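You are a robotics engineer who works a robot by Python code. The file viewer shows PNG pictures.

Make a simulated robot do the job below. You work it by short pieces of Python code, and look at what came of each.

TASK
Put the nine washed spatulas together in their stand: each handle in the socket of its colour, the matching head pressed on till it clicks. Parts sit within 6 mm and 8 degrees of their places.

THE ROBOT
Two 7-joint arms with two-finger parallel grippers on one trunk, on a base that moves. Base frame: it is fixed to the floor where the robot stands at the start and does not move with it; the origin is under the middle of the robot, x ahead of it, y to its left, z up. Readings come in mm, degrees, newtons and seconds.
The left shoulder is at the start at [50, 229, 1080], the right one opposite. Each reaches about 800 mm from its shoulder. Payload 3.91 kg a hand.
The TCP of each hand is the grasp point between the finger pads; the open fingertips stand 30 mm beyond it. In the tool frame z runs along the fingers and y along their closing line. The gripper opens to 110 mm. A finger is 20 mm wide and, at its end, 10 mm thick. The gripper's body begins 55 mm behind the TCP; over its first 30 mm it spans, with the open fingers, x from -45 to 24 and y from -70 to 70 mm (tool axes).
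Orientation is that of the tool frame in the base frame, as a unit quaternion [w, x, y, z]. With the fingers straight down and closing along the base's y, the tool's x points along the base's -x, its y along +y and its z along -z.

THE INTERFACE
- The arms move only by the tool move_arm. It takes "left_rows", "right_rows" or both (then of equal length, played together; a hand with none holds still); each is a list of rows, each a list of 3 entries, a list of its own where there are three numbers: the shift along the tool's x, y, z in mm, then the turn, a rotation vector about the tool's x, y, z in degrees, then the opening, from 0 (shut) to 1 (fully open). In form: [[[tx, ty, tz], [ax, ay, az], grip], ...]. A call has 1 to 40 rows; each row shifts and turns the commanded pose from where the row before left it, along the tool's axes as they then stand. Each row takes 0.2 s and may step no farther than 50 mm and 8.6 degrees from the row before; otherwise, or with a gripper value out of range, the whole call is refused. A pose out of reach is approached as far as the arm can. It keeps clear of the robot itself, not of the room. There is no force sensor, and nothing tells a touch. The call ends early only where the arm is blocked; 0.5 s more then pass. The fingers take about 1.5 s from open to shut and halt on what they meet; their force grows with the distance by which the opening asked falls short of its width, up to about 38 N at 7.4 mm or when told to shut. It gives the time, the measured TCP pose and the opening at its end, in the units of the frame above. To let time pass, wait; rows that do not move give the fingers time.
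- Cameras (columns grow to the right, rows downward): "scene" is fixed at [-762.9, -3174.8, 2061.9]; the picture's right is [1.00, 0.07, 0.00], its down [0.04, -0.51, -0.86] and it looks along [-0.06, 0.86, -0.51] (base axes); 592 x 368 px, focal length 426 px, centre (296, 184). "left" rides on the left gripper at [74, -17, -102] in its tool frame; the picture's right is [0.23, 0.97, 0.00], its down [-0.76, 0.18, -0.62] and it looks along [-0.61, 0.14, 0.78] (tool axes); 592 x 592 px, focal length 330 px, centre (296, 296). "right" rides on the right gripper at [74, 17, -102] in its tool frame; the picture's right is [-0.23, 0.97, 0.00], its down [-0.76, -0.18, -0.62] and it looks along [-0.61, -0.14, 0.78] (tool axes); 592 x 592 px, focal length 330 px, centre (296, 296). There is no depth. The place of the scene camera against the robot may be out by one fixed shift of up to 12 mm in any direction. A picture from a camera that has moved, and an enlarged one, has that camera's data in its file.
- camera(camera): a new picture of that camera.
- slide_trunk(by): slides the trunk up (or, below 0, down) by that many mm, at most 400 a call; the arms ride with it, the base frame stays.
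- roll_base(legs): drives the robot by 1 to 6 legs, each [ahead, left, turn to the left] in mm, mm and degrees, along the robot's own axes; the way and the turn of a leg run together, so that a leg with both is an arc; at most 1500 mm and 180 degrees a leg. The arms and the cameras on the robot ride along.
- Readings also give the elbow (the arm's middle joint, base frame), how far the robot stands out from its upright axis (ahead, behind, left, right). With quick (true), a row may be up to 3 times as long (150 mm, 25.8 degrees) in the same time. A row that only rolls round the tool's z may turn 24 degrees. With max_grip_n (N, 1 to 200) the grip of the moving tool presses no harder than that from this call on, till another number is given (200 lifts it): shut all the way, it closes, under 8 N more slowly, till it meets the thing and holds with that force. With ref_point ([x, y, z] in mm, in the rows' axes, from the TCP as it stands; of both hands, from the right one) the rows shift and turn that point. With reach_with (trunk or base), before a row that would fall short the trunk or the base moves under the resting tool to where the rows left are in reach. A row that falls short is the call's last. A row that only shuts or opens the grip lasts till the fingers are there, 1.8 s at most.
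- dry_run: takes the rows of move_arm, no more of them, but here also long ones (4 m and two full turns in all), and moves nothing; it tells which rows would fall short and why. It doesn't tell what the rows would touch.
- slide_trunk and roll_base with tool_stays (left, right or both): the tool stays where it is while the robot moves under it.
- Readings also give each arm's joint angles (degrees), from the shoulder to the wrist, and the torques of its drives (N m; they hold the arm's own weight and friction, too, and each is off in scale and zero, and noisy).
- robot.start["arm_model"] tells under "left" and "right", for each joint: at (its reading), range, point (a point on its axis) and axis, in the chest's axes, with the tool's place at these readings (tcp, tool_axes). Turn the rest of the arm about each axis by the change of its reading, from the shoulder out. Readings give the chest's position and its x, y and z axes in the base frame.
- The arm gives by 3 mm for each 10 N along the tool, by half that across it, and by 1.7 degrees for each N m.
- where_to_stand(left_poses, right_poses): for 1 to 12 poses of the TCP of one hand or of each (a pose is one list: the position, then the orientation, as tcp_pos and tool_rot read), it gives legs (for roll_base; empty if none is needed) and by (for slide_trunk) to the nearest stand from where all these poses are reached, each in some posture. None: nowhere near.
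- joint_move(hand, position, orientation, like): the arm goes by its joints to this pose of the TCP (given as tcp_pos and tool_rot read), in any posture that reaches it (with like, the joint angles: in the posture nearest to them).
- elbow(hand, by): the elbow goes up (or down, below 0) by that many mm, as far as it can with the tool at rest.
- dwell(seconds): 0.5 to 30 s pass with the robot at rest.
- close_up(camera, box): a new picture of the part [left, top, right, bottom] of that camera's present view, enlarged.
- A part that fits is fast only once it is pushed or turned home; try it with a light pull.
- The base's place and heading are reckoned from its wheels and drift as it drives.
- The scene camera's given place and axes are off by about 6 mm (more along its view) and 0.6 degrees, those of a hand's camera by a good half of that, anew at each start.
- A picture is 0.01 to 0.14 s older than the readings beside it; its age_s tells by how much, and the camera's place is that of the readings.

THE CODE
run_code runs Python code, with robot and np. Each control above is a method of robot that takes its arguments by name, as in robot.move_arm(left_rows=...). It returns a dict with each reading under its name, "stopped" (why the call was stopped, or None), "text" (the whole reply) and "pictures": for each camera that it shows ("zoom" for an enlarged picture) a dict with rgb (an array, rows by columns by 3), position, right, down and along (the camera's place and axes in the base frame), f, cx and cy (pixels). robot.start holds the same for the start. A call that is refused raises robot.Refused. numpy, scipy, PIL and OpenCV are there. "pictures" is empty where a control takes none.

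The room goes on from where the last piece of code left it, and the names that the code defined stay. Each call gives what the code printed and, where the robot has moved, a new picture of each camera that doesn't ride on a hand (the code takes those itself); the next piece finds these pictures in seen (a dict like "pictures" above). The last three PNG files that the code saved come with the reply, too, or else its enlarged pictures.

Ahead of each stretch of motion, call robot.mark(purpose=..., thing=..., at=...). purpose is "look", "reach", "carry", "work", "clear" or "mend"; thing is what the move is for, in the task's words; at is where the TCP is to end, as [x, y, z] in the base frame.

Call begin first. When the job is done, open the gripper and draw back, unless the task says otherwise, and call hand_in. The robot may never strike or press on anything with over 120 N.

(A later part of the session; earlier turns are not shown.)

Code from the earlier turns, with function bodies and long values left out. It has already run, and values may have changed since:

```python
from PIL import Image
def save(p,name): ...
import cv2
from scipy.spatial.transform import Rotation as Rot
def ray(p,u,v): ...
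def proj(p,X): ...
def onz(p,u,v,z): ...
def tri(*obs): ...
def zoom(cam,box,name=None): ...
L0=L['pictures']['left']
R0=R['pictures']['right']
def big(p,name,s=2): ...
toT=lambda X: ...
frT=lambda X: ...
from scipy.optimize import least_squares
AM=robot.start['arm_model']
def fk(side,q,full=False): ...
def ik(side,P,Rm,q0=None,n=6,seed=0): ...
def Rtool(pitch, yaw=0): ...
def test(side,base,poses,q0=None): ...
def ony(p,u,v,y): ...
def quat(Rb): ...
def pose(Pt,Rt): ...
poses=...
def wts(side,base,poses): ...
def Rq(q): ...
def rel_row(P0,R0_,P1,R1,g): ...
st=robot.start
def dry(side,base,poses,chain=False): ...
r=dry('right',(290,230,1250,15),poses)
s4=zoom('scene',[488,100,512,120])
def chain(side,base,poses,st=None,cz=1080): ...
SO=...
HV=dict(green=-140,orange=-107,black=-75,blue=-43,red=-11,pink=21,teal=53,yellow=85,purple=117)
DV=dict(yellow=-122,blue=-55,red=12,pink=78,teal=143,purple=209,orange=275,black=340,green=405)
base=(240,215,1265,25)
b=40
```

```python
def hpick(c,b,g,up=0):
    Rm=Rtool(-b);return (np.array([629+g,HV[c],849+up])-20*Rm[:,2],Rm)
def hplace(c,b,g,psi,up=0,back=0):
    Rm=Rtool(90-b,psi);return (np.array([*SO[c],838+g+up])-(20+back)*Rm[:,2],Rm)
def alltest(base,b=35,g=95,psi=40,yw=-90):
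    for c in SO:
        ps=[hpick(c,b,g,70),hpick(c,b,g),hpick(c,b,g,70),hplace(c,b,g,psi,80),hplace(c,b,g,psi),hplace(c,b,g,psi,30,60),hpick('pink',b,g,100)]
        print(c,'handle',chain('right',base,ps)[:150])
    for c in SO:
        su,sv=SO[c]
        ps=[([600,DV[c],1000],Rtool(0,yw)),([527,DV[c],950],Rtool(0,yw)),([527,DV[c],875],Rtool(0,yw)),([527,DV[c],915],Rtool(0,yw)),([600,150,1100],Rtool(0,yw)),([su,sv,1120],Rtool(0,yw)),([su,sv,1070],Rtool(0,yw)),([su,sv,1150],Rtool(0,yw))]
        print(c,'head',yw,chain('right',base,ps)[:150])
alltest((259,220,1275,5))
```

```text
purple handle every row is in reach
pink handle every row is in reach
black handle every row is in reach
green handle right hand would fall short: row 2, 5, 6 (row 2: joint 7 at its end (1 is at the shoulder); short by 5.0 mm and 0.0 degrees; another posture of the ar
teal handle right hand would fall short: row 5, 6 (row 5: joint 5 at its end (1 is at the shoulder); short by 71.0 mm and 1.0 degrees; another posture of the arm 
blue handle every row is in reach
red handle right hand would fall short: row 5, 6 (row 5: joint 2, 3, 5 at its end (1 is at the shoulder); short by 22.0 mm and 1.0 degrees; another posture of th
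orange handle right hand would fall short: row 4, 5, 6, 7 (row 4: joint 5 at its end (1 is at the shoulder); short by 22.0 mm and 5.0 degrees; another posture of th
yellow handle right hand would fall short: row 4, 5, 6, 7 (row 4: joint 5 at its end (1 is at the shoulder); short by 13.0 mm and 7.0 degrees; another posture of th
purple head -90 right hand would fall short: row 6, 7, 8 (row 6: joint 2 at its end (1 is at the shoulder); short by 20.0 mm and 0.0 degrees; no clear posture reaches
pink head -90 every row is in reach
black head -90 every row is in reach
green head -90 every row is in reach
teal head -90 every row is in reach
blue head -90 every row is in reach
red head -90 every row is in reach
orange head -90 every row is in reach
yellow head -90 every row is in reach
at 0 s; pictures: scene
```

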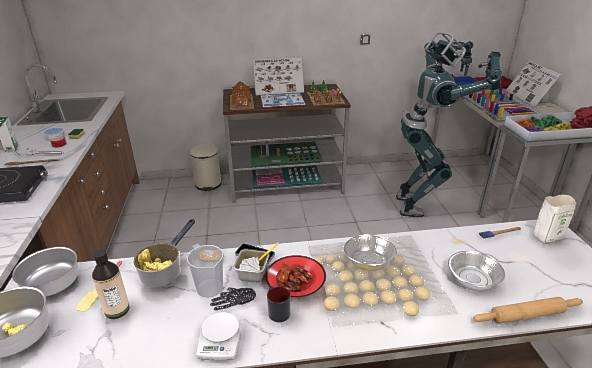

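```python
M=np.diag([1.,-1,1])
def chainM(base,poses):
    bu,bv,bz,byaw=base;Rb=Rot.from_euler('z',byaw,degrees=True).as_matrix();st=robot.start
    P0=np.array(st['left_tcp_pos']);R0_=Rq(st['left_tool_rot']);rows=[]
    for P,Rm in poses:
        p=M@(Rb.T@(np.array(P)-[bu,bv,bz])+[0,0,1080]);Rn=M@Rb.T@Rm@M
        rows.append(rel_row(P0,R0_,p,Rn,1));P0,R0_=p,Rn
    return robot.dry_run(left_rows=rows)['text'].replace('\n',' ')
# what posture of the right arm mirrors the left arm's present one
p,r_=fk('left',AM['left']['at'])
for q0 in ([5.6,117,-17.5,114.6,-124,98,-30],[5.6,117,-17.5,114.6,-124,-98,-30],[5.6,117,17.5,114.6,124,-98,30]):
    pp,rr=fk('right',q0);print(q0,pp,M@p,np.round(rr@(M@r_@M).T,2).diagonal())
base=(262,235,1275,7);b=35;g=95
for psi in (20,40):
  for c in SO:
    ps=[hpick(c,b,g,70),hpick(c,b,g),hpick(c,b,g,70),hplace(c,b,g,psi,80),hplace(c,b,g,psi),hplace(c,b,g,psi,30,60),hpick('pink',b,g,100)]
    print(psi,c,'handle',chainM(base,ps)[:150])
```

```text
[5.6, 117, -17.5, 114.6, -124, 98, -30] [ 315.41 -616.42  -52.2 ] [ 319.  -369.2   10.2] [-0.57 -0.35  0.48]
[5.6, 117, -17.5, 114.6, -124, -98, -30] [ 305.85 -298.93  149.58] [ 319.  -369.2   10.2] [ 0.99 -0.59 -0.58]
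[5.6, 117, 17.5, 114.6, 124, -98, 30] [ 319.54 -370.45   10.13] [ 319.  -369.2   10.2] [1. 1. 1.]
20 purple handle left hand would fall short: row 1, 2, 3, 4, 5, 6, 7 (row 1: joint 1, 2 at its end (1 is at the shoulder); short by 116.0 mm and 10.0 degrees; another 
20 pink handle left hand would fall short: row 1, 2, 3, 4, 5, 6, 7 (row 1: joint 1, 2 at its end (1 is at the shoulder); short by 75.0 mm and 7.0 degrees; another po
20 black handle left hand would fall short: row 1, 2, 3, 4, 5, 6, 7 (row 1: joint 1, 2 at its end (1 is at the shoulder); short by 54.0 mm and 5.0 degrees; another po
20 green handle left hand would fall short: row 1, 2, 3, 4, 5, 6, 7 (row 1: joint 1, 2 at its end (1 is at the shoulder); short by 51.0 mm and 5.0 degrees; another po
20 teal handle left hand would fall short: row 1, 2, 3, 4, 5, 6, 7 (row 1: joint 1, 2 at its end (1 is at the shoulder); short by 87.0 mm and 7.0 degrees; another po
20 blue handle left hand would fall short: row 1, 2, 3, 4, 5, 6, 7 (row 1: joint 1, 2 at its end (1 is at the shoulder); short by 59.0 mm and 5.0 degrees; another po
20 red handle left hand would fall short: row 1, 2, 3, 4, 5, 6, 7 (row 1: joint 1, 2 at its end (1 is at the shoulder); short by 66.0 mm and 6.0 degrees; another po
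20 orange handle left hand would fall short: row 1, 2, 3, 4, 5, 6, 7 (row 1: joint 1, 2 at its end (1 is at the shoulder); short by 51.0 mm and 5.0 degrees; another po
20 yellow handle left hand would fall short: row 1, 2, 3, 4, 5, 6, 7 (row 1: joint 1, 2 at its end (1 is at the shoulder); short by 100.0 mm and 9.0 degrees; another p
40 purple handle left hand would fall short: row 1, 2, 3, 4, 5, 6, 7 (row 1: joint 1, 2 at its end (1 is at the shoulder); short by 116.0 mm and 10.0 degrees; another 
40 pink handle left hand would fall short: row 1, 2, 3, 4, 5, 6, 7 (row 1: joint 1, 2 at its end (1 is at the shoulder); short by 75.0 mm and 7.0 degrees; another po
40 black handle left hand would fall short: row 1, 2, 3, 4, 5, 6, 7 (row 1: joint 1, 2 at its end (1 is at the shoulder); short by 54.0 mm and 5.0 degrees; another po
40 green handle left hand would fall short: row 1, 2, 3, 4, 5, 6, 7 (row 1: joint 1, 2 at its end (1 is at the shoulder); short by 51.0 mm and 5.0 degrees; another po
40 teal handle left hand would fall short: row 1, 2, 3, 4, 5, 6, 7 (row 1: joint 1, 2 at its end (1 is at the shoulder); short by 87.0 mm and 7.0 degrees; another po
40 blue handle left hand would fall short: row 1, 2, 3, 4, 5, 6, 7 (row 1: joint 1, 2 at its end (1 is at the shoulder); short by 59.0 mm and 5.0 degrees; another po
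40 red handle left hand would fall short: row 1, 2, 3, 4, 5, 6, 7 (row 1: joint 1, 2 at its end (1 is at the shoulder); short by 66.0 mm and 6.0 degrees; another po
40 orange handle left hand would fall short: row 1, 2, 3, 4, 5, 6, 7 (row 1: joint 1, 2 at its end (1 is at the shoulder); short by 51.0 mm and 5.0 degrees; another po
40 yellow handle left hand would fall short: row 1, 2, 3, 4, 5, 6, 7 (row 1: joint 1, 2 at its end (1 is at the shoulder); short by 100.0 mm and 9.0 degrees; another p
at 0 s; pictures: scene
```

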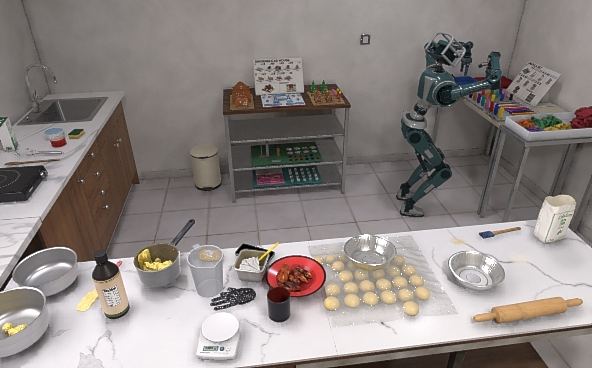

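```python
pre=[([600,200,1050],Rtool(0,0)),([700,150,1000],Rtool(0,0))]
for psi in (20,40):
  for c in SO:
    ps=pre+[hpick(c,b,g,70),hpick(c,b,g),hpick(c,b,g,70),hplace(c,b,g,psi,80),hplace(c,b,g,psi),hplace(c,b,g,psi,30,60),hpick('pink',b,g,100)]
    print(psi,c,'handleA',chainM(base,ps)[:150])
for c in SO:
    su,sv=SO[c];yw=90
    ps=pre+[([600,DV[c],1000],Rtool(0,yw)),([527,DV[c],950],Rtool(0,yw)),([527,DV[c],875],Rtool(0,yw)),([527,DV[c],915],Rtool(0,yw)),([600,150,1100],Rtool(0,yw)),([su,sv,1120],Rtool(0,yw)),([su,sv,1070],Rtool(0,yw)),([su,sv,1150],Rtool(0,yw))]
    print(c,'headA',yw,chainM(base,ps)[:150])
```

```text
20 purple handleA left hand would fall short: row 1, 2, 3, 4, 5, 6, 7, 8, 9 (row 1: joint 1, 2 at its end (1 is at the shoulder); short by 38.0 mm and 1.0 degrees; anot
20 pink handleA left hand would fall short: row 1, 2, 3, 4, 5, 6, 7, 8, 9 (row 1: joint 1, 2 at its end (1 is at the shoulder); short by 38.0 mm and 1.0 degrees; anot
20 black handleA left hand would fall short: row 1, 2, 3, 4, 5, 6, 7, 8, 9 (row 1: joint 1, 2 at its end (1 is at the shoulder); short by 38.0 mm and 1.0 degrees; anot
20 green handleA left hand would fall short: row 1, 2, 3, 4, 5, 6, 7, 8, 9 (row 1: joint 1, 2 at its end (1 is at the shoulder); short by 38.0 mm and 1.0 degrees; anot
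20 teal handleA left hand would fall short: row 1, 2, 3, 4, 5, 6, 7, 8, 9 (row 1: joint 1, 2 at its end (1 is at the shoulder); short by 38.0 mm and 1.0 degrees; anot
20 blue handleA left hand would fall short: row 1, 2, 3, 4, 5, 6, 7, 8, 9 (row 1: joint 1, 2 at its end (1 is at the shoulder); short by 38.0 mm and 1.0 degrees; anot
20 red handleA left hand would fall short: row 1, 2, 3, 4, 5, 6, 7, 8, 9 (row 1: joint 1, 2 at its end (1 is at the shoulder); short by 38.0 mm and 1.0 degrees; anot
20 orange handleA left hand would fall short: row 1, 2, 3, 4, 5, 6, 7, 8, 9 (row 1: joint 1, 2 at its end (1 is at the shoulder); short by 38.0 mm and 1.0 degrees; anot
20 yellow handleA left hand would fall short: row 1, 2, 3, 4, 5, 6, 7, 8, 9 (row 1: joint 1, 2 at its end (1 is at the shoulder); short by 38.0 mm and 1.0 degrees; anot
40 purple handleA left hand would fall short: row 1, 2, 3, 4, 5, 6, 7, 8, 9 (row 1: joint 1, 2 at its end (1 is at the shoulder); short by 38.0 mm and 1.0 degrees; anot
40 pink handleA left hand would fall short: row 1, 2, 3, 4, 5, 6, 7, 8, 9 (row 1: joint 1, 2 at its end (1 is at the shoulder); short by 38.0 mm and 1.0 degrees; anot
40 black handleA left hand would fall short: row 1, 2, 3, 4, 5, 6, 7, 8, 9 (row 1: joint 1, 2 at its end (1 is at the shoulder); short by 38.0 mm and 1.0 degrees; anot
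40 green handleA left hand would fall short: row 1, 2, 3, 4, 5, 6, 7, 8, 9 (row 1: joint 1, 2 at its end (1 is at the shoulder); short by 38.0 mm and 1.0 degrees; anot
40 teal handleA left hand would fall short: row 1, 2, 3, 4, 5, 6, 7, 8, 9 (row 1: joint 1, 2 at its end (1 is at the shoulder); short by 38.0 mm and 1.0 degrees; anot
40 blue handleA left hand would fall short: row 1, 2, 3, 4, 5, 6, 7, 8, 9 (row 1: joint 1, 2 at its end (1 is at the shoulder); short by 38.0 mm and 1.0 degrees; anot
40 red handleA left hand would fall short: row 1, 2, 3, 4, 5, 6, 7, 8, 9 (row 1: joint 1, 2 at its end (1 is at the shoulder); short by 38.0 mm and 1.0 degrees; anot
40 orange handleA left hand would fall short: row 1, 2, 3, 4, 5, 6, 7, 8, 9 (row 1: joint 1, 2 at its end (1 is at the shoulder); short by 38.0 mm and 1.0 degrees; anot
40 yellow handleA left hand would fall short: row 1, 2, 3, 4, 5, 6, 7, 8, 9 (row 1: joint 1, 2 at its end (1 is at the shoulder); short by 38.0 mm and 1.0 degrees; anot
purple headA 90 left hand would fall short: row 1, 2, 3, 4, 5, 6, 7, 8, 9, 10 (row 1: joint 1, 2 at its end (1 is at the shoulder); short by 38.0 mm and 1.0 degrees; 
pink headA 90 left hand would fall short: row 1, 2, 3, 4, 5, 6, 7, 8, 9, 10 (row 1: joint 1, 2 at its end (1 is at the shoulder); short by 38.0 mm and 1.0 degrees; 
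black headA 90 left hand would fall short: row 1, 2, 3, 4, 5, 6, 7, 8, 9, 10 (row 1: joint 1, 2 at its end (1 is at the shoulder); short by 38.0 mm and 1.0 degrees; 
green headA 90 left hand would fall short: row 1, 2, 3, 4, 5, 6, 7, 8, 9, 10 (row 1: joint 1, 2 at its end (1 is at the shoulder); short by 38.0 mm and 1.0 degrees; 
teal headA 90 left hand would fall short: row 1, 2, 3, 4, 5, 6, 7, 8, 9, 10 (row 1: joint 1, 2 at its end (1 is at the shoulder); short by 38.0 mm and 1.0 degrees; 
blue headA 90 left hand would fall short: row 1, 2, 3, 5, 8, 9, 10 (row 1: joint 1, 2 at its end (1 is at the shoulder); short by 38.0 mm and 1.0 degrees; the last 
red headA 90 left hand would fall short: row 1, 2, 3, 5, 8, 9, 10 (row 1: joint 1, 2 at its end (1 is at the shoulder); short by 38.0 mm and 1.0 degrees; the last 
orange headA 90 left hand would fall short: row 1, 2, 3, 4, 5, 6, 7, 8, 9, 10 (row 1: joint 1, 2 at its end (1 is at the shoulder); short by 38.0 mm and 1.0 degrees; 
yellow headA 90 left hand would fall short: row 1, 2, 3, 8, 9, 10 (row 1: joint 1, 2 at its end (1 is at the shoulder); short by 38.0 mm and 1.0 degrees; the last pos
at 0 s; pictures: scene
```

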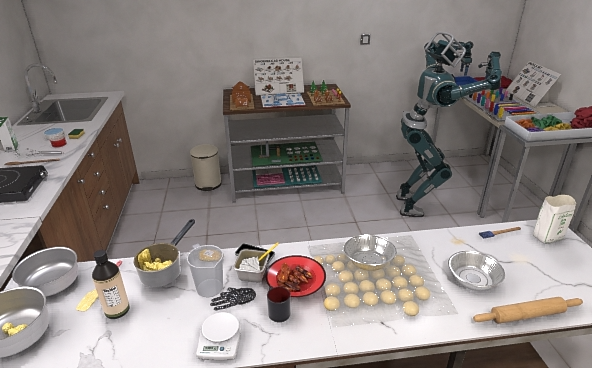

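```python
def headchain(c,base,yw=-90,du=0,dv=0,st=None):
    su,sv=SO[c]
    ps=[([600,DV[c]*0.7+60,1000],Rtool(0,yw)),([527,DV[c],950],Rtool(0,yw)),([527,DV[c],875],Rtool(0,yw)),([527,DV[c],915],Rtool(0,yw)),([580,max(DV[c],100),1000],Rtool(0,yw)),([su-80,sv,1120],Rtool(0,yw)),([su,sv,1120],Rtool(0,yw)),([su,sv,1070],Rtool(0,yw)),([su,sv,1150],Rtool(0,yw))]
    bb=(base[0]+du,base[1]+dv,base[2],base[3])
    return chain('right',bb,ps,st)
for base in [(253,265,1275,8),(228,253,1275,15),(228,235,1275,15),(215,235,1275,19)]:
    print(base)
    for c in ('purple','pink','blue','red','yellow','green','teal'):
        for du,dv in ((0,0),(10,0),(-10,-10)):
            t=headchain(c,base,du=du,dv=dv)
            if 'every' not in t: print('  ',c,du,dv,t[28:140])
```

```text
(253, 265, 1275, 8)
(228, 253, 1275, 15)
(228, 235, 1275, 15)
   purple -10 -10  row 7, 8, 9 (row 7: the arm is stretched; short by 10.0 mm and 0.0 degrees; no clear posture reaches the last p
(215, 235, 1275, 19)
   purple -10 -10  row 7, 9 (row 7: the arm is stretched; short by 3.0 mm and 0.0 degrees; the last pose is in reach with the trun
at 0 s; pictures: scene
```

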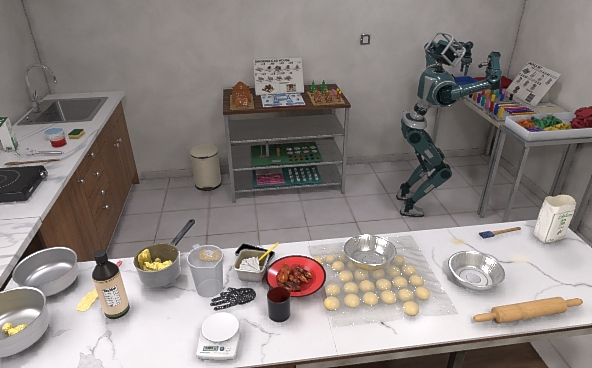

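```python
base=(230,253,1275,15)
for b,g in ((35,95),(30,100)):
  for c in SO:
    out=[]
    for psi in (0,15,30,45,60,75):
        ps=[hpick(c,b,g,70),hpick(c,b,g),hpick(c,b,g,70),hplace(c,b,g,psi,80),hplace(c,b,g,psi),hplace(c,b,g,psi,30,50),hpick('pink',b,g,100)]
        t=chain('right',base,ps)
        out.append('ok' if 'every' in t else t[29:].split(' at its')[0].split(';')[0][:40])
    print(b,c,out)
```

```text
35 purple ['ok', 'ok', 'row 5, 6 (row 5: joint 5', 'ok', 'ok', 'row 4, 5, 6, 7 (row 4: joint 7']
35 pink ['ok', 'ok', 'row 5, 6 (row 5: joint 5', 'ok', 'ok', 'row 4, 5, 6, 7 (row 4: joint 7']
35 black ['ok', 'row 5, 6 (row 5: joint 3, 5', 'ok', 'ok', 'row 4, 7 (row 4: joint 7', 'row 4, 5, 6, 7 (row 4: joint 7']
35 green ['row 2, 3 (row 2: joint 7', 'row 2, 3 (row 2: joint 7', 'row 2, 3, 5 (row 2: joint 7', 'row 2, 3, 5, 6 (row 2: joint 7', 'row 2, 3 (row 2: joint 7', 'row 2, 3 (row 2: joint 7']
35 teal ['ok', 'ok', 'row 4, 5, 6 (row 4: joint 5', 'ok', 'ok', 'row 7 (row 7: joint 3, 5']
35 blue ['ok', 'row 5, 6 (row 5: joint 3, 5', 'row 4, 5, 6 (row 4: joint 5', 'ok', 'ok', 'row 4, 5, 6, 7 (row 4: joint 7']
35 red ['ok', 'ok', 'ok', 'row 4, 5, 6, 7 (row 4: joint 5', 'ok', 'ok']
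35 orange ['row 2 (row 2: joint 7', 'row 2 (row 2: joint 7', 'row 2, 4, 5, 6, 7 (row 2: joint 7', 'row 2, 4, 5, 6 (row 2: joint 7', 'row 2 (row 2: joint 7', 'row 2 (row 2: joint 7']
35 yellow ['ok', 'row 5, 6 (row 5: joint 3, 5', 'row 4, 5, 6, 7 (row 4: joint 5', 'ok', 'ok', 'row 7 (row 7: joint 3, 5']
30 purple ['ok', 'ok', 'row 4, 5, 6 (row 4: joint 5', 'ok', 'ok', 'row 4, 5, 6, 7 (row 4: joint 7']
30 pink ['ok', 'row 5 (row 5: joint 3, 5', 'row 4, 5, 6 (row 4: joint 5', 'ok', 'ok', 'row 4, 5, 6, 7 (row 4: joint 7']
30 black ['ok', 'row 4, 5, 6, 7 (row 4: joint 5', 'row 5 (row 5: joint 5, 7', 'ok', 'row 4 (row 4: joint 7', 'row 4, 5, 6, 7 (row 4: joint 7']
30 green ['row 2 (row 2: joint 7', 'row 2 (row 2: joint 7', 'row 2, 5, 6 (row 2: joint 7', 'row 2, 4, 5, 6, 7 (row 2: joint 7', 'row 2 (row 2: joint 7', 'row 2 (row 2: joint 7']
30 teal ['ok', 'ok', 'row 4, 5, 6, 7 (row 4: joint 5', 'ok', 'ok', 'row 7 (row 7: joint 3']
30 blue ['ok', 'row 4, 5, 6, 7 (row 4: joint 5', 'row 4, 5, 6, 7 (row 4: joint 5', 'ok', 'ok', 'row 4, 5, 6, 7 (row 4: joint 7']
30 red ['ok', 'ok', 'row 5 (row 5: joint 3, 5', 'row 4, 5, 6, 7 (row 4: joint 5', 'ok', 'ok']
30 orange ['ok', 'ok', 'row 4, 5, 6, 7 (row 4: joint 5', 'row 4, 5, 6, 7 (row 4: joint 5', 'ok', 'ok']
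30 yellow ['ok', 'row 4, 5, 6, 7 (row 4: joint 3, 5', 'row 4, 5, 6, 7 (row 4: joint 5', 'ok', 'ok', 'row 7 (row 7: joint 3, 5']
at 0 s; pictures: scene
```

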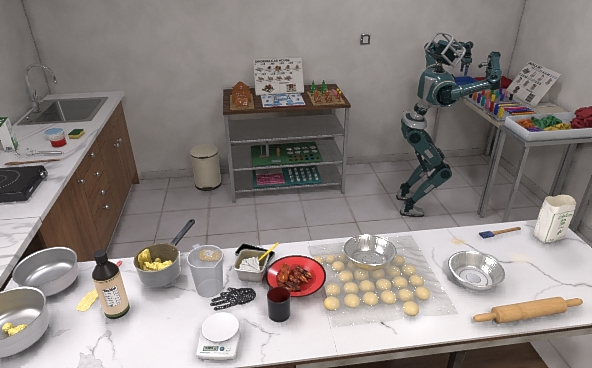

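```python
# camera mounts in tool frame from the first readings
def mount(p,P,Rm):
    C=np.stack([p['right'],p['down'],p['along']],1);return Rm.T@(np.array(p['position'])-P),Rm.T@C
MT={'left':mount(L0,np.array(st['left_tcp_pos']),Rq(st['left_tool_rot'])),'right':mount(R0,np.array(st['right_tcp_pos']),Rq(st['right_tool_rot']))}
print(MT)
def camat(side,P,Rm):
    t,C=MT[side];C=Rm@C
    return dict(position=P+Rm@t,right=C[:,0],down=C[:,1],along=C[:,2],f=329.6,cx=296.,cy=296.)
mask=np.zeros((592,592),np.uint8)
cv2.fillPoly(mask,[np.array([(0,315),(45,300),(110,228),(155,198),(182,202),(182,250),(140,325),(438,372),(403,290),(418,253),(440,258),(490,310),(545,390),(592,440),(592,592),(0,592)])],1)
free=cv2.distanceTransform(np.pad(1-mask,1),cv2.DIST_L2,3)[1:-1,1:-1]
keys=np.array([[*SO[c],z] for c in SO for z in (880,960,1050,1110)],float)
base=(230,253,1275,15);Rb=Rot.from_euler('z',15,degrees=True).as_matrix();Pb=np.array(base[:3],float)
res=[]
for roll in (0,180):
 for yaw in range(-70,-10,5):
  for pitch in range(50,111,5):
   Rm=Rtool(pitch,yaw)@Rot.from_euler('z',roll,degrees=True).as_matrix()
   for cu in (440,480,520,560):
    for cv_ in (600,630,660):
     for cz in (1060,1100):
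      P=np.array([cu,cv_,cz])-Rm@MT['left'][0]
      pts=np.array([P+Rm@np.array(a) for a in [(0,65,30),(0,-65,30),(-45,70,-55),(-45,-70,-55),(24,70,-55),(24,-70,-55),(0,0,-190)]])
      if pts[:,1].min()<520 or pts[:,1].max()>720 or pts[:,2].min()<980: continue
      px=proj(camat('left',P,Rm),keys)
      if px.min()<0 or px.max()>591: continue
      m=free[px[:,1].astype(int),px[:,0].astype(int)].min()
      if m>10: res.append((m,roll,yaw,pitch,cu,cv_,cz))
res.sort(reverse=True)
for roll in (0,180): print([r for r in res if r[1]==roll][:8])
```

```text
{'left': (array([  73.46,  -18.45, -101.5 ]), array([[ 0.23, -0.76, -0.61],
       [ 0.97,  0.18,  0.14],
       [-0.  , -0.62,  0.78]])), 'right': (array([  75.2 ,   16.6 , -101.85]), array([[-0.23, -0.76, -0.61],
       [ 0.97, -0.18, -0.14],
       [-0.  , -0.62,  0.78]]))}
[]
[]
at 0 s; pictures: none, as the robot has not moved
```

```python
keys=np.array([[*SO[c],z] for c in SO for z in (885,905,1030,1065)],float)
res=[]
for roll in (0,180):
 for yaw in range(-80,-10,5):
  for pitch in range(35,111,5):
   Rm=Rtool(pitch,yaw)@Rot.from_euler('z',roll,degrees=True).as_matrix()
   for cu in (440,480,520,560,600):
    for cv_ in (600,630,660,690):
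     for cz in (1040,1070,1100,1130):
      P=np.array([cu,cv_,cz])-Rm@MT['left'][0]
      pts=P+np.array([(0,65,30),(0,-65,30),(-45,70,-55),(-45,-70,-55),(24,70,-55),(24,-70,-55),(0,0,-190)])@Rm.T
      if pts[:,1].min()<505 or pts[:,1].max()>730 or pts[:,2].min()<970: continue
      px=proj(camat('left',P,Rm),keys)
      if px.min()<0 or px.max()>591: continue
      m=free[px[:,1].astype(int),px[:,0].astype(int)].min()
      if m>3: res.append((round(float(m)),roll,yaw,pitch,cu,cv_,cz,round(pts[:,1].min())))
res.sort(reverse=True)
for roll in (0,180): print([r for r in res if r[1]==roll][:12])
```

```text
[(35, 0, -60, 55, 440, 690, 1130, 537), (32, 0, -60, 50, 440, 690, 1100, 539), (32, 0, -60, 45, 440, 690, 1130, 541), (31, 0, -60, 55, 440, 690, 1100, 537), (31, 0, -60, 50, 440, 690, 1130, 539), (31, 0, -60, 45, 480, 660, 1100, 511), (31, 0, -75, 45, 600, 690, 1100, 538), (30, 0, -60, 65, 480, 660, 1040, 507), (30, 0, -60, 50, 440, 690, 1070, 539), (30, 0, -60, 45, 440, 690, 1100, 541), (29, 0, -60, 60, 480, 660, 1070, 506), (29, 0, -70, 45, 560, 690, 1100, 538)]
[(45, 180, -45, 85, 480, 660, 1130, 513), (41, 180, -40, 85, 440, 660, 1130, 516), (40, 180, -45, 90, 480, 660, 1130, 508), (40, 180, -45, 90, 480, 660, 1100, 508), (38, 180, -45, 85, 440, 660, 1130, 513), (38, 180, -50, 85, 520, 660, 1130, 511), (36, 180, -40, 90, 440, 660, 1130, 512), (36, 180, -40, 90, 440, 660, 1100, 512), (36, 180, -45, 100, 440, 690, 1100, 530), (35, 180, -50, 90, 520, 660, 1100, 506), (33, 180, -50, 90, 520, 660, 1130, 506), (32, 180, -40, 95, 440, 660, 1130, 508)]
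at 0 s; pictures: none, as the robot has not moved
```

```python
def ikE(side,P,Rm,q0,vmax=690,n=5):
    m=AM[side];lo,hi=np.array(m['range']).T;rs=np.random.RandomState(1);out=[]
    def f(q):
        p,r,pts=fk(side,q,True);c=(q-(lo+hi)/2)/((hi-lo)/2);ev=(Rb@pts[3]+Pb)[1]
        return np.r_[p-P,200*cv2.Rodrigues(r@Rm.T)[0].ravel(),2*c**6,0.1*max(0,ev-vmax),0.002*(q-q0)]
    for k in range(n):
        s=np.array(q0)+(rs.randn(7)*35 if k else 0)
        r=least_squares(f,np.clip(s,lo+.1,hi-.1),bounds=(lo,hi),max_nfev=60);out.append((r.cost,r.x,np.linalg.norm(r.fun[:6])))
    out.sort(key=lambda t:t[0]);return out[0][1:]
qL=np.array(AM['left']['at'])
for cand in [(0,-60,45,480,660,1100),(0,-60,50,440,690,1100),(0,-70,45,560,690,1100),(0,-60,60,480,660,1070),(180,-45,85,480,660,1130),(180,-40,90,440,660,1100)]:
    roll,yaw,pitch,cu,cv_,cz=cand
    Rm=Rtool(pitch,yaw)@Rot.from_euler('z',roll,degrees=True).as_matrix();P=np.array([cu,cv_,cz])-Rm@MT['left'][0]
    q,e=ikE('left',Rb.T@(P-Pb),Rb.T@Rm,qL);pts=fk('left',q,True)[2]
    path=np.array([fk('left',qL+(q-qL)*t)[0] for t in np.linspace(0,1,11)]);dev=np.abs(path-np.linspace(path[0],path[-1],11)).max()
    print(cand,'e%.1f'%e,np.round(q),'elb',np.round(Rb@pts[3]+Pb),'wr',np.round(Rb@pts[5]+Pb),'tcp',np.round(P),'dev',round(dev))
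```

```text
(0, -60, 45, 480, 660, 1100) e0.0 [ 14.  38.   2. 120.  83. -96. -40.] elb [ 245.  691. 1042.] wr [ 491.  678. 1215.] tcp [ 558.  562. 1080.] dev 64
(0, -60, 50, 440, 690, 1100) e0.0 [  4.  40.  15. 122.  92. -96. -45.] elb [ 200.  691. 1041.] wr [ 446.  717. 1213.] tcp [ 518.  591. 1091.] dev 39
(0, -70, 45, 560, 690, 1100) e0.0 [  30.   34.   -8.  100.   84. -101.  -53.] elb [ 315.  691. 1062.] wr [ 574.  706. 1215.] tcp [ 620.  580. 1080.] dev 96
(0, -60, 60, 480, 660, 1070) e0.0 [  6.  39.   6. 118.  95. -83. -49.] elb [ 209.  690. 1040.] wr [ 476.  704. 1178.] tcp [ 558.  561. 1083.] dev 50
(180, -45, 85, 480, 660, 1130) e0.0 [-18.  30.  16. 116. 112. -62. 107.] elb [ 116.  627. 1017.] wr [ 400.  714. 1065.] tcp [ 534.  580. 1048.] dev 26
(180, -40, 90, 440, 660, 1100) e0.0 [-24.  20.  22. 116. 113. -65.  98.] elb [  91.  571. 1005.] wr [ 360.  703. 1027.] tcp [ 506.  581. 1027.] dev 26
at 0 s; pictures: none, as the robot has not moved
```

```python
RL=Rtool(46,-61);PL=np.array([480,672,1100.])-RL@MT['left'][0]
qpark,e=ikE('left',Rb.T@(PL-Pb),Rb.T@RL,np.array([14,38,2,120,83,-96,-40.]));print(qpark,e)
robot.mark(purpose='reach',thing='purple handle',at=[float(a) for a in frT([735,117,960])])
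r=robot.slide_trunk(by=195);print(r['text'])
pl=Rb.T@(PL-Pb)+[0,0,1275]
robot.mark(purpose='look',thing='stand',at=[float(a) for a in pl])
r=robot.joint_move(hand='left',position=[float(a) for a in pl],orientation=[float(a) for a in quat(Rb.T@RL)],like=[float(a) for a in qpark]);print(r['text'])
R1=robot.camera(camera='right')['pictures']['right'];save(R1,'r.png')
L1=robot.camera(camera='left')['pictures']['left'];save(L1,'l.png')
```

```text
[ 13.53  37.63   3.94 118.8   84.58 -97.   -42.46] 0.012590977885892694
time: 3.0
left_tcp_pos: [319.2, 369.1, 1284.3]
left_tool_rot: [0.0, 0.001, 1.0, 0.0]
left_gripper_width: 110.2
left_joint angles: [5.5, 116.9, 17.5, 114.6, 124.4, -98.0, 30.0]
left_joint torques: [5.92, 9.52, 5.2, -3.29, 0.04, -0.14, -0.03]
left_elbow: [57.1, 503.8, 1423.5]
right_tcp_pos: [414.2, 38.0, 1288.7]
right_tool_rot: [-0.001, 0.0, 1.0, 0.0]
right_gripper_width: 109.6
right_joint angles: [106.3, 4.4, -72.8, 79.3, -76.5, 110.6, -100.1]
right_joint torques: [17.69, 1.04, 7.36, -1.22, 0.03, 0.06, 0.06]
right_elbow: [346.9, -235.2, 1368.1]
trunk travel left (down, up): [-495.0, 8.0]
robot x, y, heading: [-1.5, 2.8, 0.5]
stands out: [460.0, 295.0, 576.0, 298.0]
chest position: [1.1, 0.5, 1274.5]
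chest axes: [[1.0, 0.0, -0.0001], [0.0, 1.0, -0.0001], [0.0001, 0.0001, 1.0]]
time: 5.7
left_tcp_pos: [397.8, 225.1, 1082.6]
left_tool_rot: [0.306, 0.567, 0.726, -0.241]
left_gripper_width: 110.2
left_joint angles: [14.4, 54.1, -7.1, 118.7, 94.2, -80.1, -42.3]
left_joint torques: [8.49, 7.74, 5.15, 2.54, 0.35, 0.53, 0.06]
left_elbow: [113.1, 478.4, 1104.7]
right_tcp_pos: [414.1, 37.9, 1289.1]
right_tool_rot: [-0.001, 0.0, 1.0, 0.0]
right_gripper_width: 109.6
right_joint angles: [106.4, 4.4, -72.8, 79.4, -76.4, 110.6, -100.1]
right_joint torques: [17.44, 1.67, 7.12, -1.13, -0.03, -0.09, 0.16]
right_elbow: [346.9, -235.2, 1368.1]
trunk travel left (down, up): [-495.0, 8.0]
robot x, y, heading: [-1.5, 2.8, 0.5]
stands out: [468.0, 295.0, 553.0, 298.0]
chest position: [1.0, 0.4, 1274.6]
chest axes: [[1.0, 0.0, 0.0], [0.0, 1.0, 0.0], [0.0, 0.0, 1.0]]
at 6 s; pictures: scene, r.png, l.png
```

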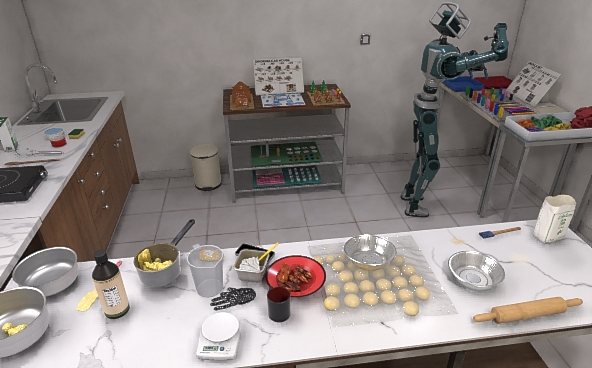

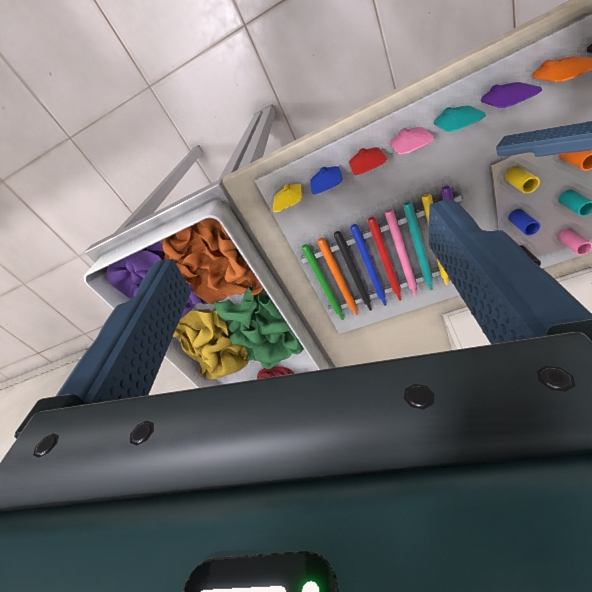

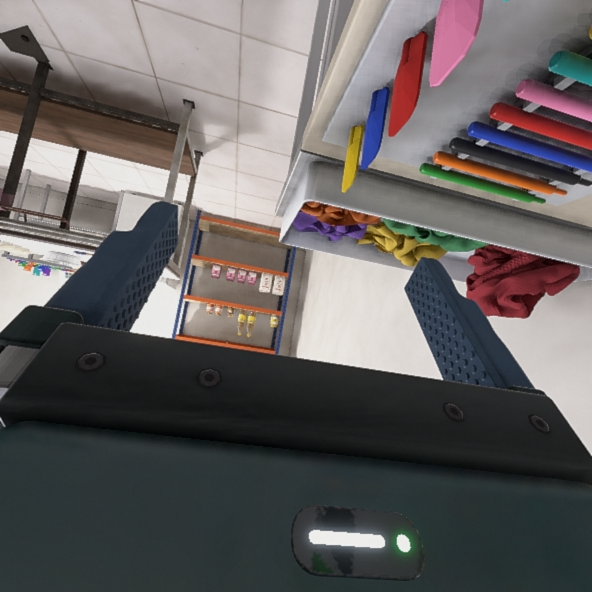

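```python
zA=zoom('left',[330,0,510,200],'z1.png')
zB=zoom('left',[410,40,592,222],'z2.png')
zC=zoom('right',[290,170,460,340],'z3.png')
r=robot.elbow(hand='left',by=-70);print(r['text'])
e=np.array(r['left_elbow']);print(Rb@(e-[0,0,1275])+Pb)
```

```text
time: 6.8
left_tcp_pos: [397.9, 224.7, 1082.7]
left_tool_rot: [0.307, 0.567, 0.725, -0.242]
left_gripper_width: 110.2
left_joint angles: [13.6, 36.2, 4.7, 118.7, 83.7, -98.4, -42.6]
left_joint torques: [8.85, 6.33, 3.36, 2.86, 0.32, 0.45, 0.08]
left_elbow: [127.4, 414.3, 1040.9]
right_tcp_pos: [414.2, 37.6, 1289.1]
right_tool_rot: [-0.001, 0.0, 1.0, 0.0]
right_gripper_width: 109.6
right_joint angles: [106.3, 4.5, -72.8, 79.4, -76.5, 110.6, -100.1]
right_joint torques: [16.58, 2.13, 7.03, -0.87, -0.04, -0.17, 0.13]
right_elbow: [347.1, -235.2, 1372.2]
trunk travel left (down, up): [-495.0, 8.0]
robot x, y, heading: [-1.5, 2.8, 0.5]
stands out: [468.0, 295.0, 481.0, 298.0]
chest position: [-0.1, 0.4, 1274.9]
chest axes: [[1.0, 0.0, -0.0001], [0.0, 1.0, 0.0002], [0.0001, -0.0002, 1.0]]
[ 245.83  686.16 1040.9 ]
at 7 s; pictures: scene, z1.png, z2.png, z3.png
```

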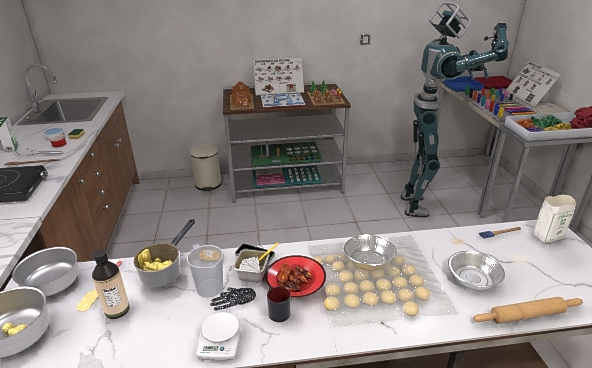

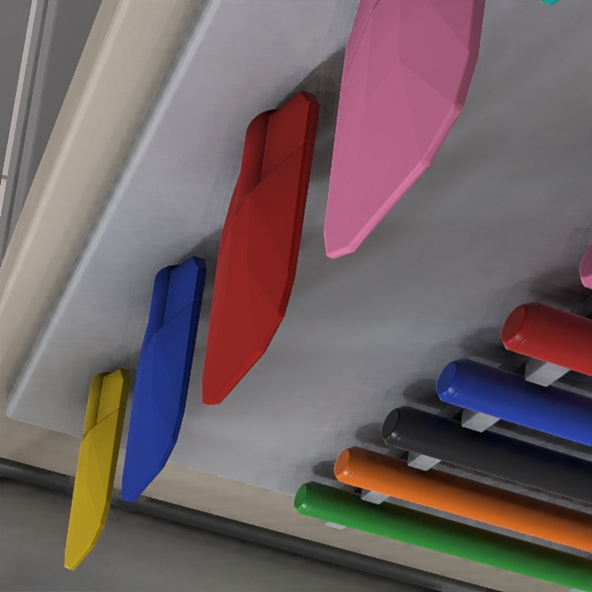

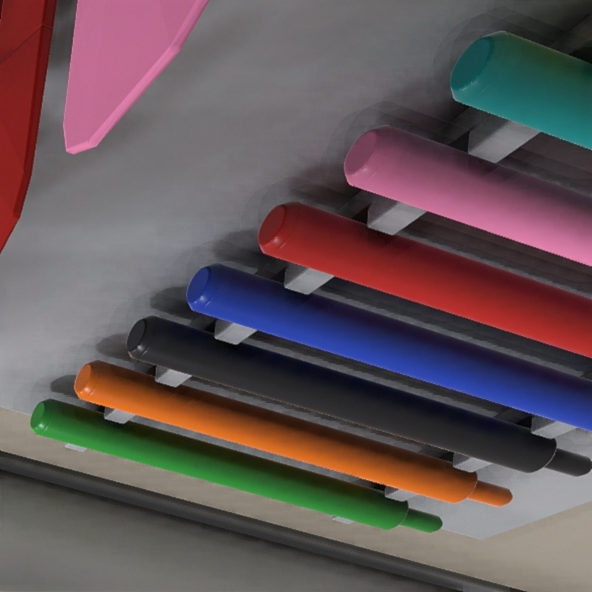

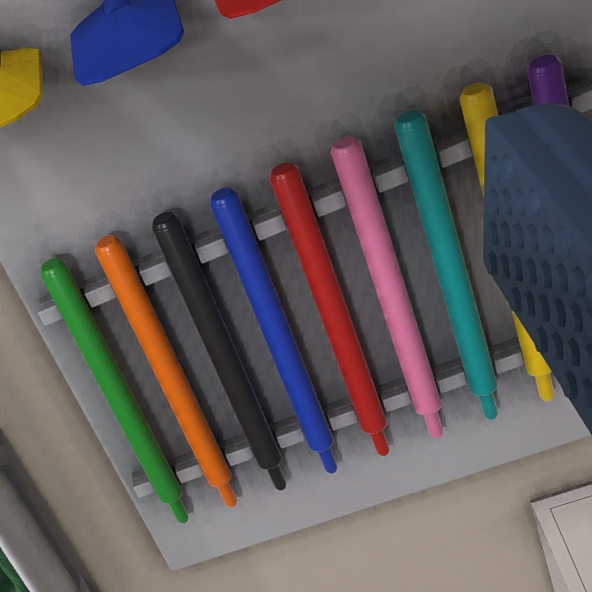

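```python
robot.mark(purpose='reach',thing='purple handle',at=[float(a) for a in frT([735,117,960])])
bx=frT([230,253,0])
r=robot.roll_base(legs=[[float(bx[0]),float(bx[1]),0.],[0.,0.,27.45]]);print(r['text']);st=r
R2=robot.camera(camera='right')['pictures']['right'];save(R2,'r.png')
L2=robot.camera(camera='left')['pictures']['left'];save(L2,'l.png')
print(toT(st['chest position']),toT(st['right_tcp_pos']),toT(st['left_tcp_pos']))
```

```text
time: 11.5
left_tcp_pos: [409.6, 688.6, 1082.8]
left_tool_rot: [0.356, 0.371, 0.843, -0.157]
left_gripper_width: 110.2
left_joint angles: [13.7, 36.4, 4.5, 118.7, 83.8, -98.3, -42.6]
left_joint torques: [8.76, 6.43, 3.41, 2.87, 0.39, 0.46, 0.08]
left_elbow: [80.2, 726.6, 1036.5]
right_tcp_pos: [513.0, 534.0, 1288.3]
right_tool_rot: [0.0, -0.246, 0.969, -0.001]
right_gripper_width: 109.6
right_joint angles: [106.3, 4.4, -72.8, 79.4, -76.5, 110.6, -100.1]
right_joint torques: [16.58, 1.7, 7.09, -0.57, -0.02, -0.13, 0.07]
right_elbow: [585.9, 261.0, 1369.3]
trunk travel left (down, up): [-496.0, 7.0]
robot x, y, heading: [168.4, 304.0, 28.8]
stands out: [468.0, 295.0, 482.0, 298.0]
chest position: [166.7, 302.5, 1275.5]
chest axes: [[0.8783, 0.4781, -0.0001], [-0.4781, 0.8783, 0.0003], [0.0002, -0.0002, 1.0]]
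[ 228.    259.45 1275.5 ] [ 616.06  410.85 1288.3 ] [ 548.42  584.1  1082.8 ]
at 11 s; pictures: scene, r.png, l.png
```

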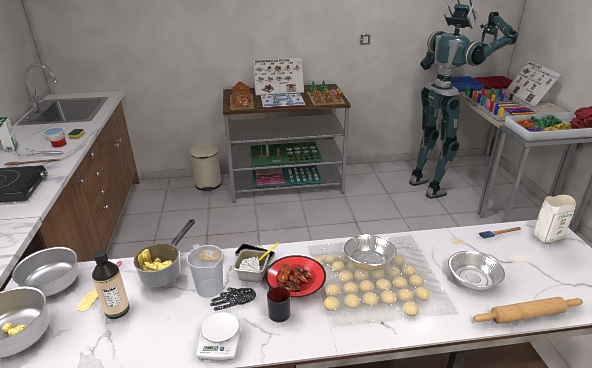

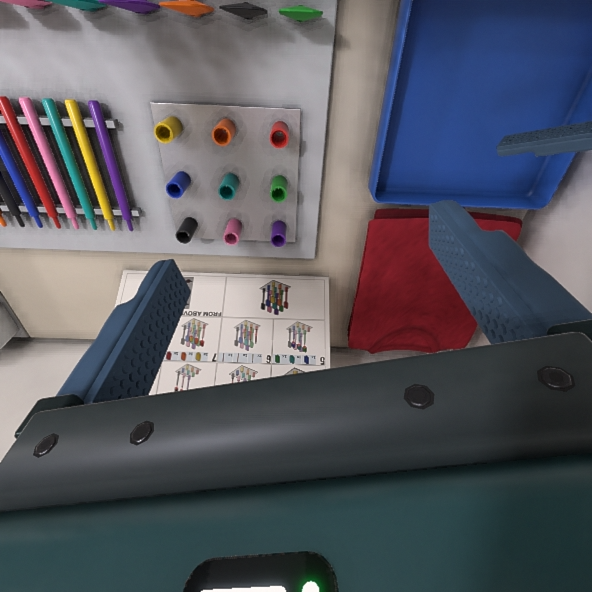

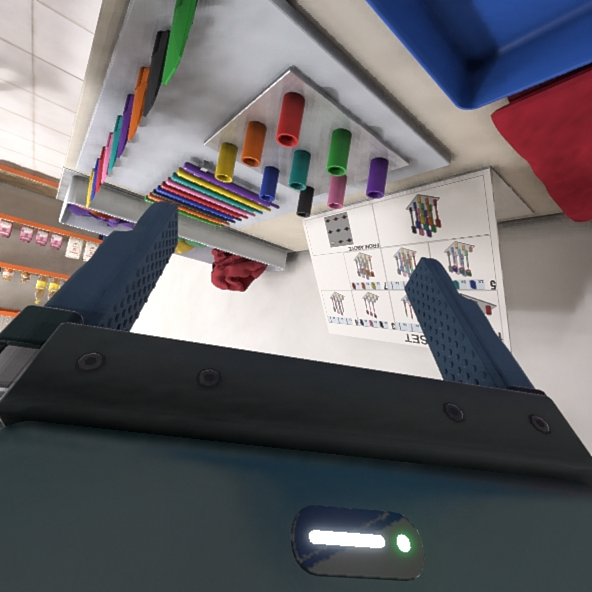

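```python
def rot180(p,name,s=1):
    im=Image.fromarray(np.asarray(p['rgb']).astype(np.uint8)).rotate(180); im.resize((int(im.width*s),int(im.height*s)),Image.LANCZOS).save(name)
z=zoom('left',[310,190,385,265]);rot180(z,'z1.png',1.5)
z=zoom('right',[235,268,335,368]);rot180(z,'z2.png',1.5)
z=zoom('left',[310,170,510,370]);rot180(z,'z3.png',1.5)
```

```text
at 11 s; pictures: z1.png, z2.png, z3.png
```

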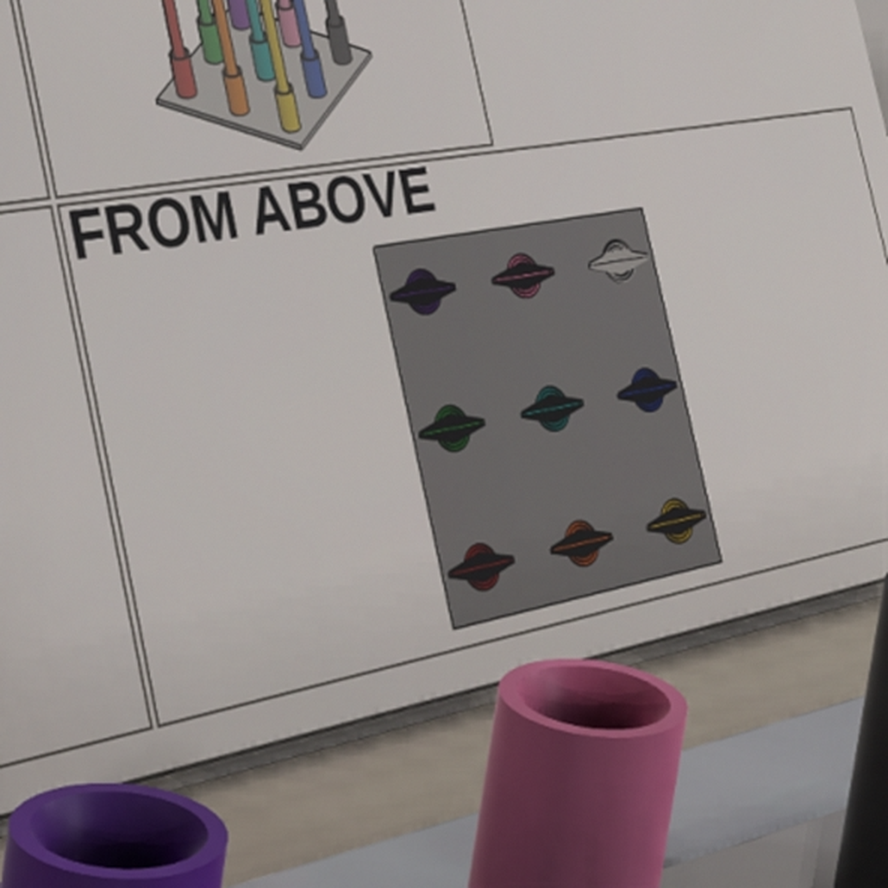

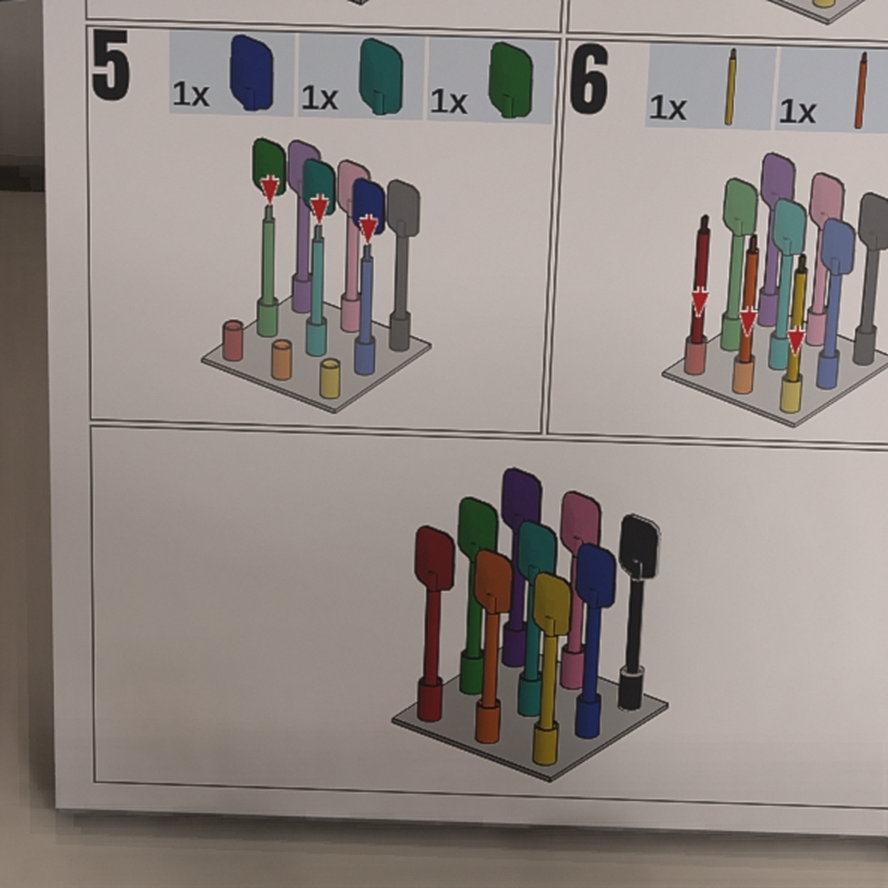

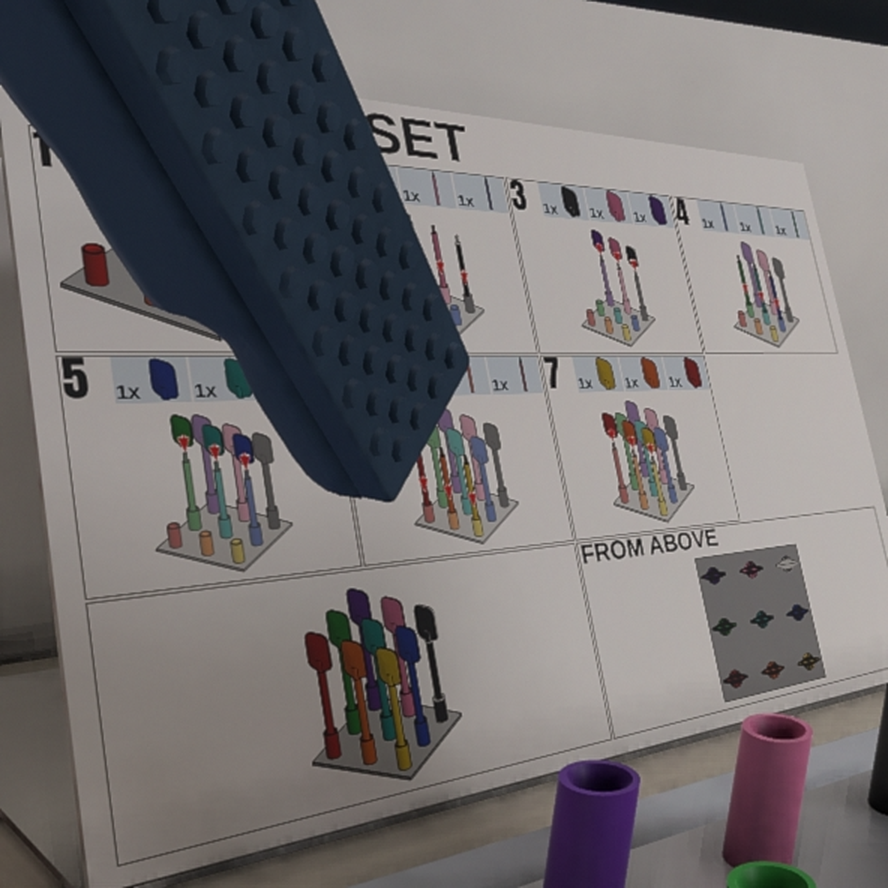

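```python
np.set_printoptions(precision=4)
for p in (R0,R1,R2,L0,L1,L2): print(p['position'],p['right'],p['down'],p['along'])
np.set_printoptions(precision=2)
zR=zoom('right',[140,95,310,265]);save(zR,'z1.png')
zL=zoom('left',[205,55,405,255]);save(zL,'z2.png')
print(zR['position'],zL['position'],zR['f'],zR['cx'],zR['cy'],zL['f'],zL['cx'],zL['cy'])
```

```text
[ 340.5   54.4 1194.9] [ 0.2279  0.9736 -0.    ] [ 0.7621 -0.1784  0.6224] [ 0.606  -0.1419 -0.7826]
[ 340.6   54.7 1390.2] [ 0.2269  0.9739 -0.0004] [ 0.7613 -0.1771  0.6237] [ 0.6074 -0.1418 -0.7816]
[ 442.2  513.1 1389.4] [-0.266   0.964  -0.0004] [0.7542 0.2084 0.6227] [ 0.6004  0.1654 -0.7824]
[ 245.3  351.  1191.7] [-0.2271  0.9739  0.0021] [0.7624 0.1764 0.6227] [ 0.606   0.1431 -0.7825]
[ 352.1  340.8 1100.4] [ 0.9071  0.3873 -0.1654] [ 0.194  -0.036   0.9803] [ 0.3737 -0.9213 -0.1078]
[ 313.7  769.  1099.5] [ 0.6098  0.7753 -0.1647] [0.1886 0.06   0.9803] [ 0.7698 -0.6287 -0.1096]
[ 442.2  513.1 1389.4] [ 313.7  769.  1099.5] 1147.8 543.2 700.0 975.7 269.4 713.4
at 11 s; pictures: z1.png, z2.png
```

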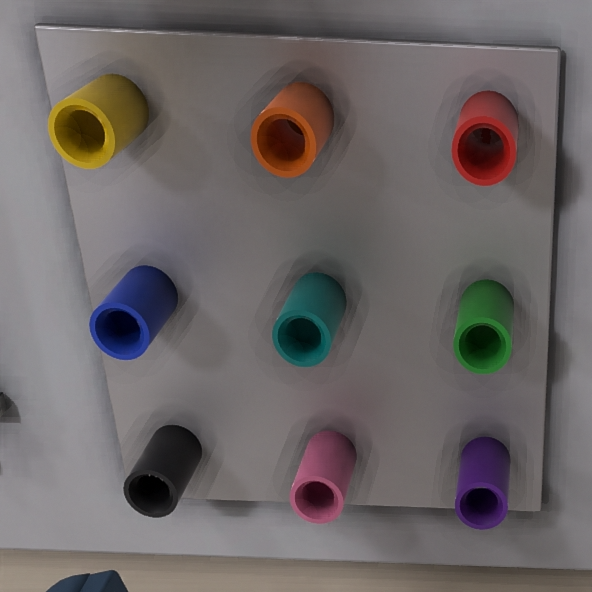

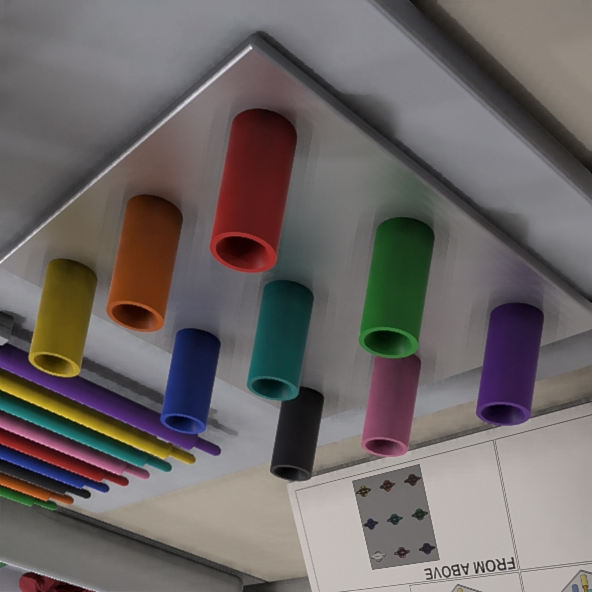

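```python
pr=dict(yellow=(81,135),orange=(284,144),red=(484,153),blue=(120,329),teal=(302,337),green=(483,344),black=(151,491),pink=(317,497),purple=(481,503))
pl_=dict(yellow=(54,364),orange=(135,316),red=(244,251),blue=(184,424),teal=(273,388),green=(390,342),black=(291,472),pink=(385,446),purple=(503,412))
SK={}
for c in pr:
    X,res=tri((zR,*pr[c]),(zL,*pl_[c]));SK[c]=toT(X);print(c,SK[c],res)
```

```text
yellow [659.84 226.26 889.67] [array([-1.4, -3. ]), array([2.2, 0.8])]
orange [658.93 307.06 889.99] [array([-1.2, -2.8]), array([2.4, 1. ])]
red [658.27 387.26 889.74] [array([-0.9, -2.5]), array([2.4, 1.1])]
blue [738.88 228.2  890.39] [array([-0.8, -1.4]), array([1.1, 0.5])]
teal [738.17 308.06 890.15] [array([-1., -2.]), array([1.8, 0.8])]
green [737.26 388.41 890.32] [array([-0.8, -1.6]), array([1.7, 0.8])]
black [818.67 228.46 889.54] [array([-1.6, -2.4]), array([2., 1.])]
pink [817.59 308.84 889.96] [array([-1.4, -2.3]), array([2.2, 1.2])]
purple [816.53 388.49 889.9 ] [array([-1.7, -2.7]), array([2.9, 1.7])]
at 11 s; pictures: none, as the robot has not moved
```

```python
from PIL import ImageDraw
NOM={'right':np.array([74.,17,-102]),'left':np.array([74.,-17,-102])}
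def Cm(p): return np.stack([p['right'],p['down'],p['along']],1)
CN={s:Rot.from_matrix(np.array([[-0.2272*k,0.9738,0],[-0.7617,-0.1777*k,-0.6231],[-0.6068,-0.1416*k,0.7821]]).T).as_matrix() for s,k in (('right',1),('left',-1))}
def toolpose(p,side):
    Rm=Rot.from_matrix(Cm(p)).as_matrix()@CN[side].T
    return np.array(p['position'])-Rm@NOM[side],Rm
print(toolpose(R2,'right'),st['right_tcp_pos'],Rq(st['right_tool_rot']))
def overlay(p,pts,name,s=2,lines=(),flip=False):
    im=Image.fromarray(np.asarray(p['rgb']).astype(np.uint8));im=im.resize((int(im.width*s),int(im.height*s)),Image.LANCZOS);d=ImageDraw.Draw(im)
    for X in pts:
        x,y=proj(p,X)*s;d.line([x-5,y,x+5,y],fill=(255,255,0));d.line([x,y-5,x,y+5],fill=(255,255,0))
    for l in lines:
        q=proj(p,np.array(l))*s;d.line([tuple(a) for a in q],fill=(0,255,255))
    if flip: im=im.rotate(180)
    im.save(name)
Pt,Rt=toolpose(R2,'right')
fa=zoom('right',[130,245,210,325]);fb=zoom('right',[410,190,490,270])
tips=[Pt+Rt@np.array([x,y,30.]) for x in (-10,10) for y in (-55,55,-65,65)]
overlay(fa,tips,'z1.png',1.5);overlay(fb,tips,'z2.png',1.5)
```

```text
(array([ 515.29,  533.5 , 1287.36]), array([[-0.88, -0.48, -0.  ],
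       [-0.48,  0.88, -0.  ],
       [ 0.  , -0.  , -1.  ]])) [513.0, 534.0, 1288.3] [[-0.88 -0.48  0.  ]
 [-0.48  0.88 -0.  ]
 [ 0.   -0.   -1.  ]]
at 11 s; pictures: z1.png, z2.png
```

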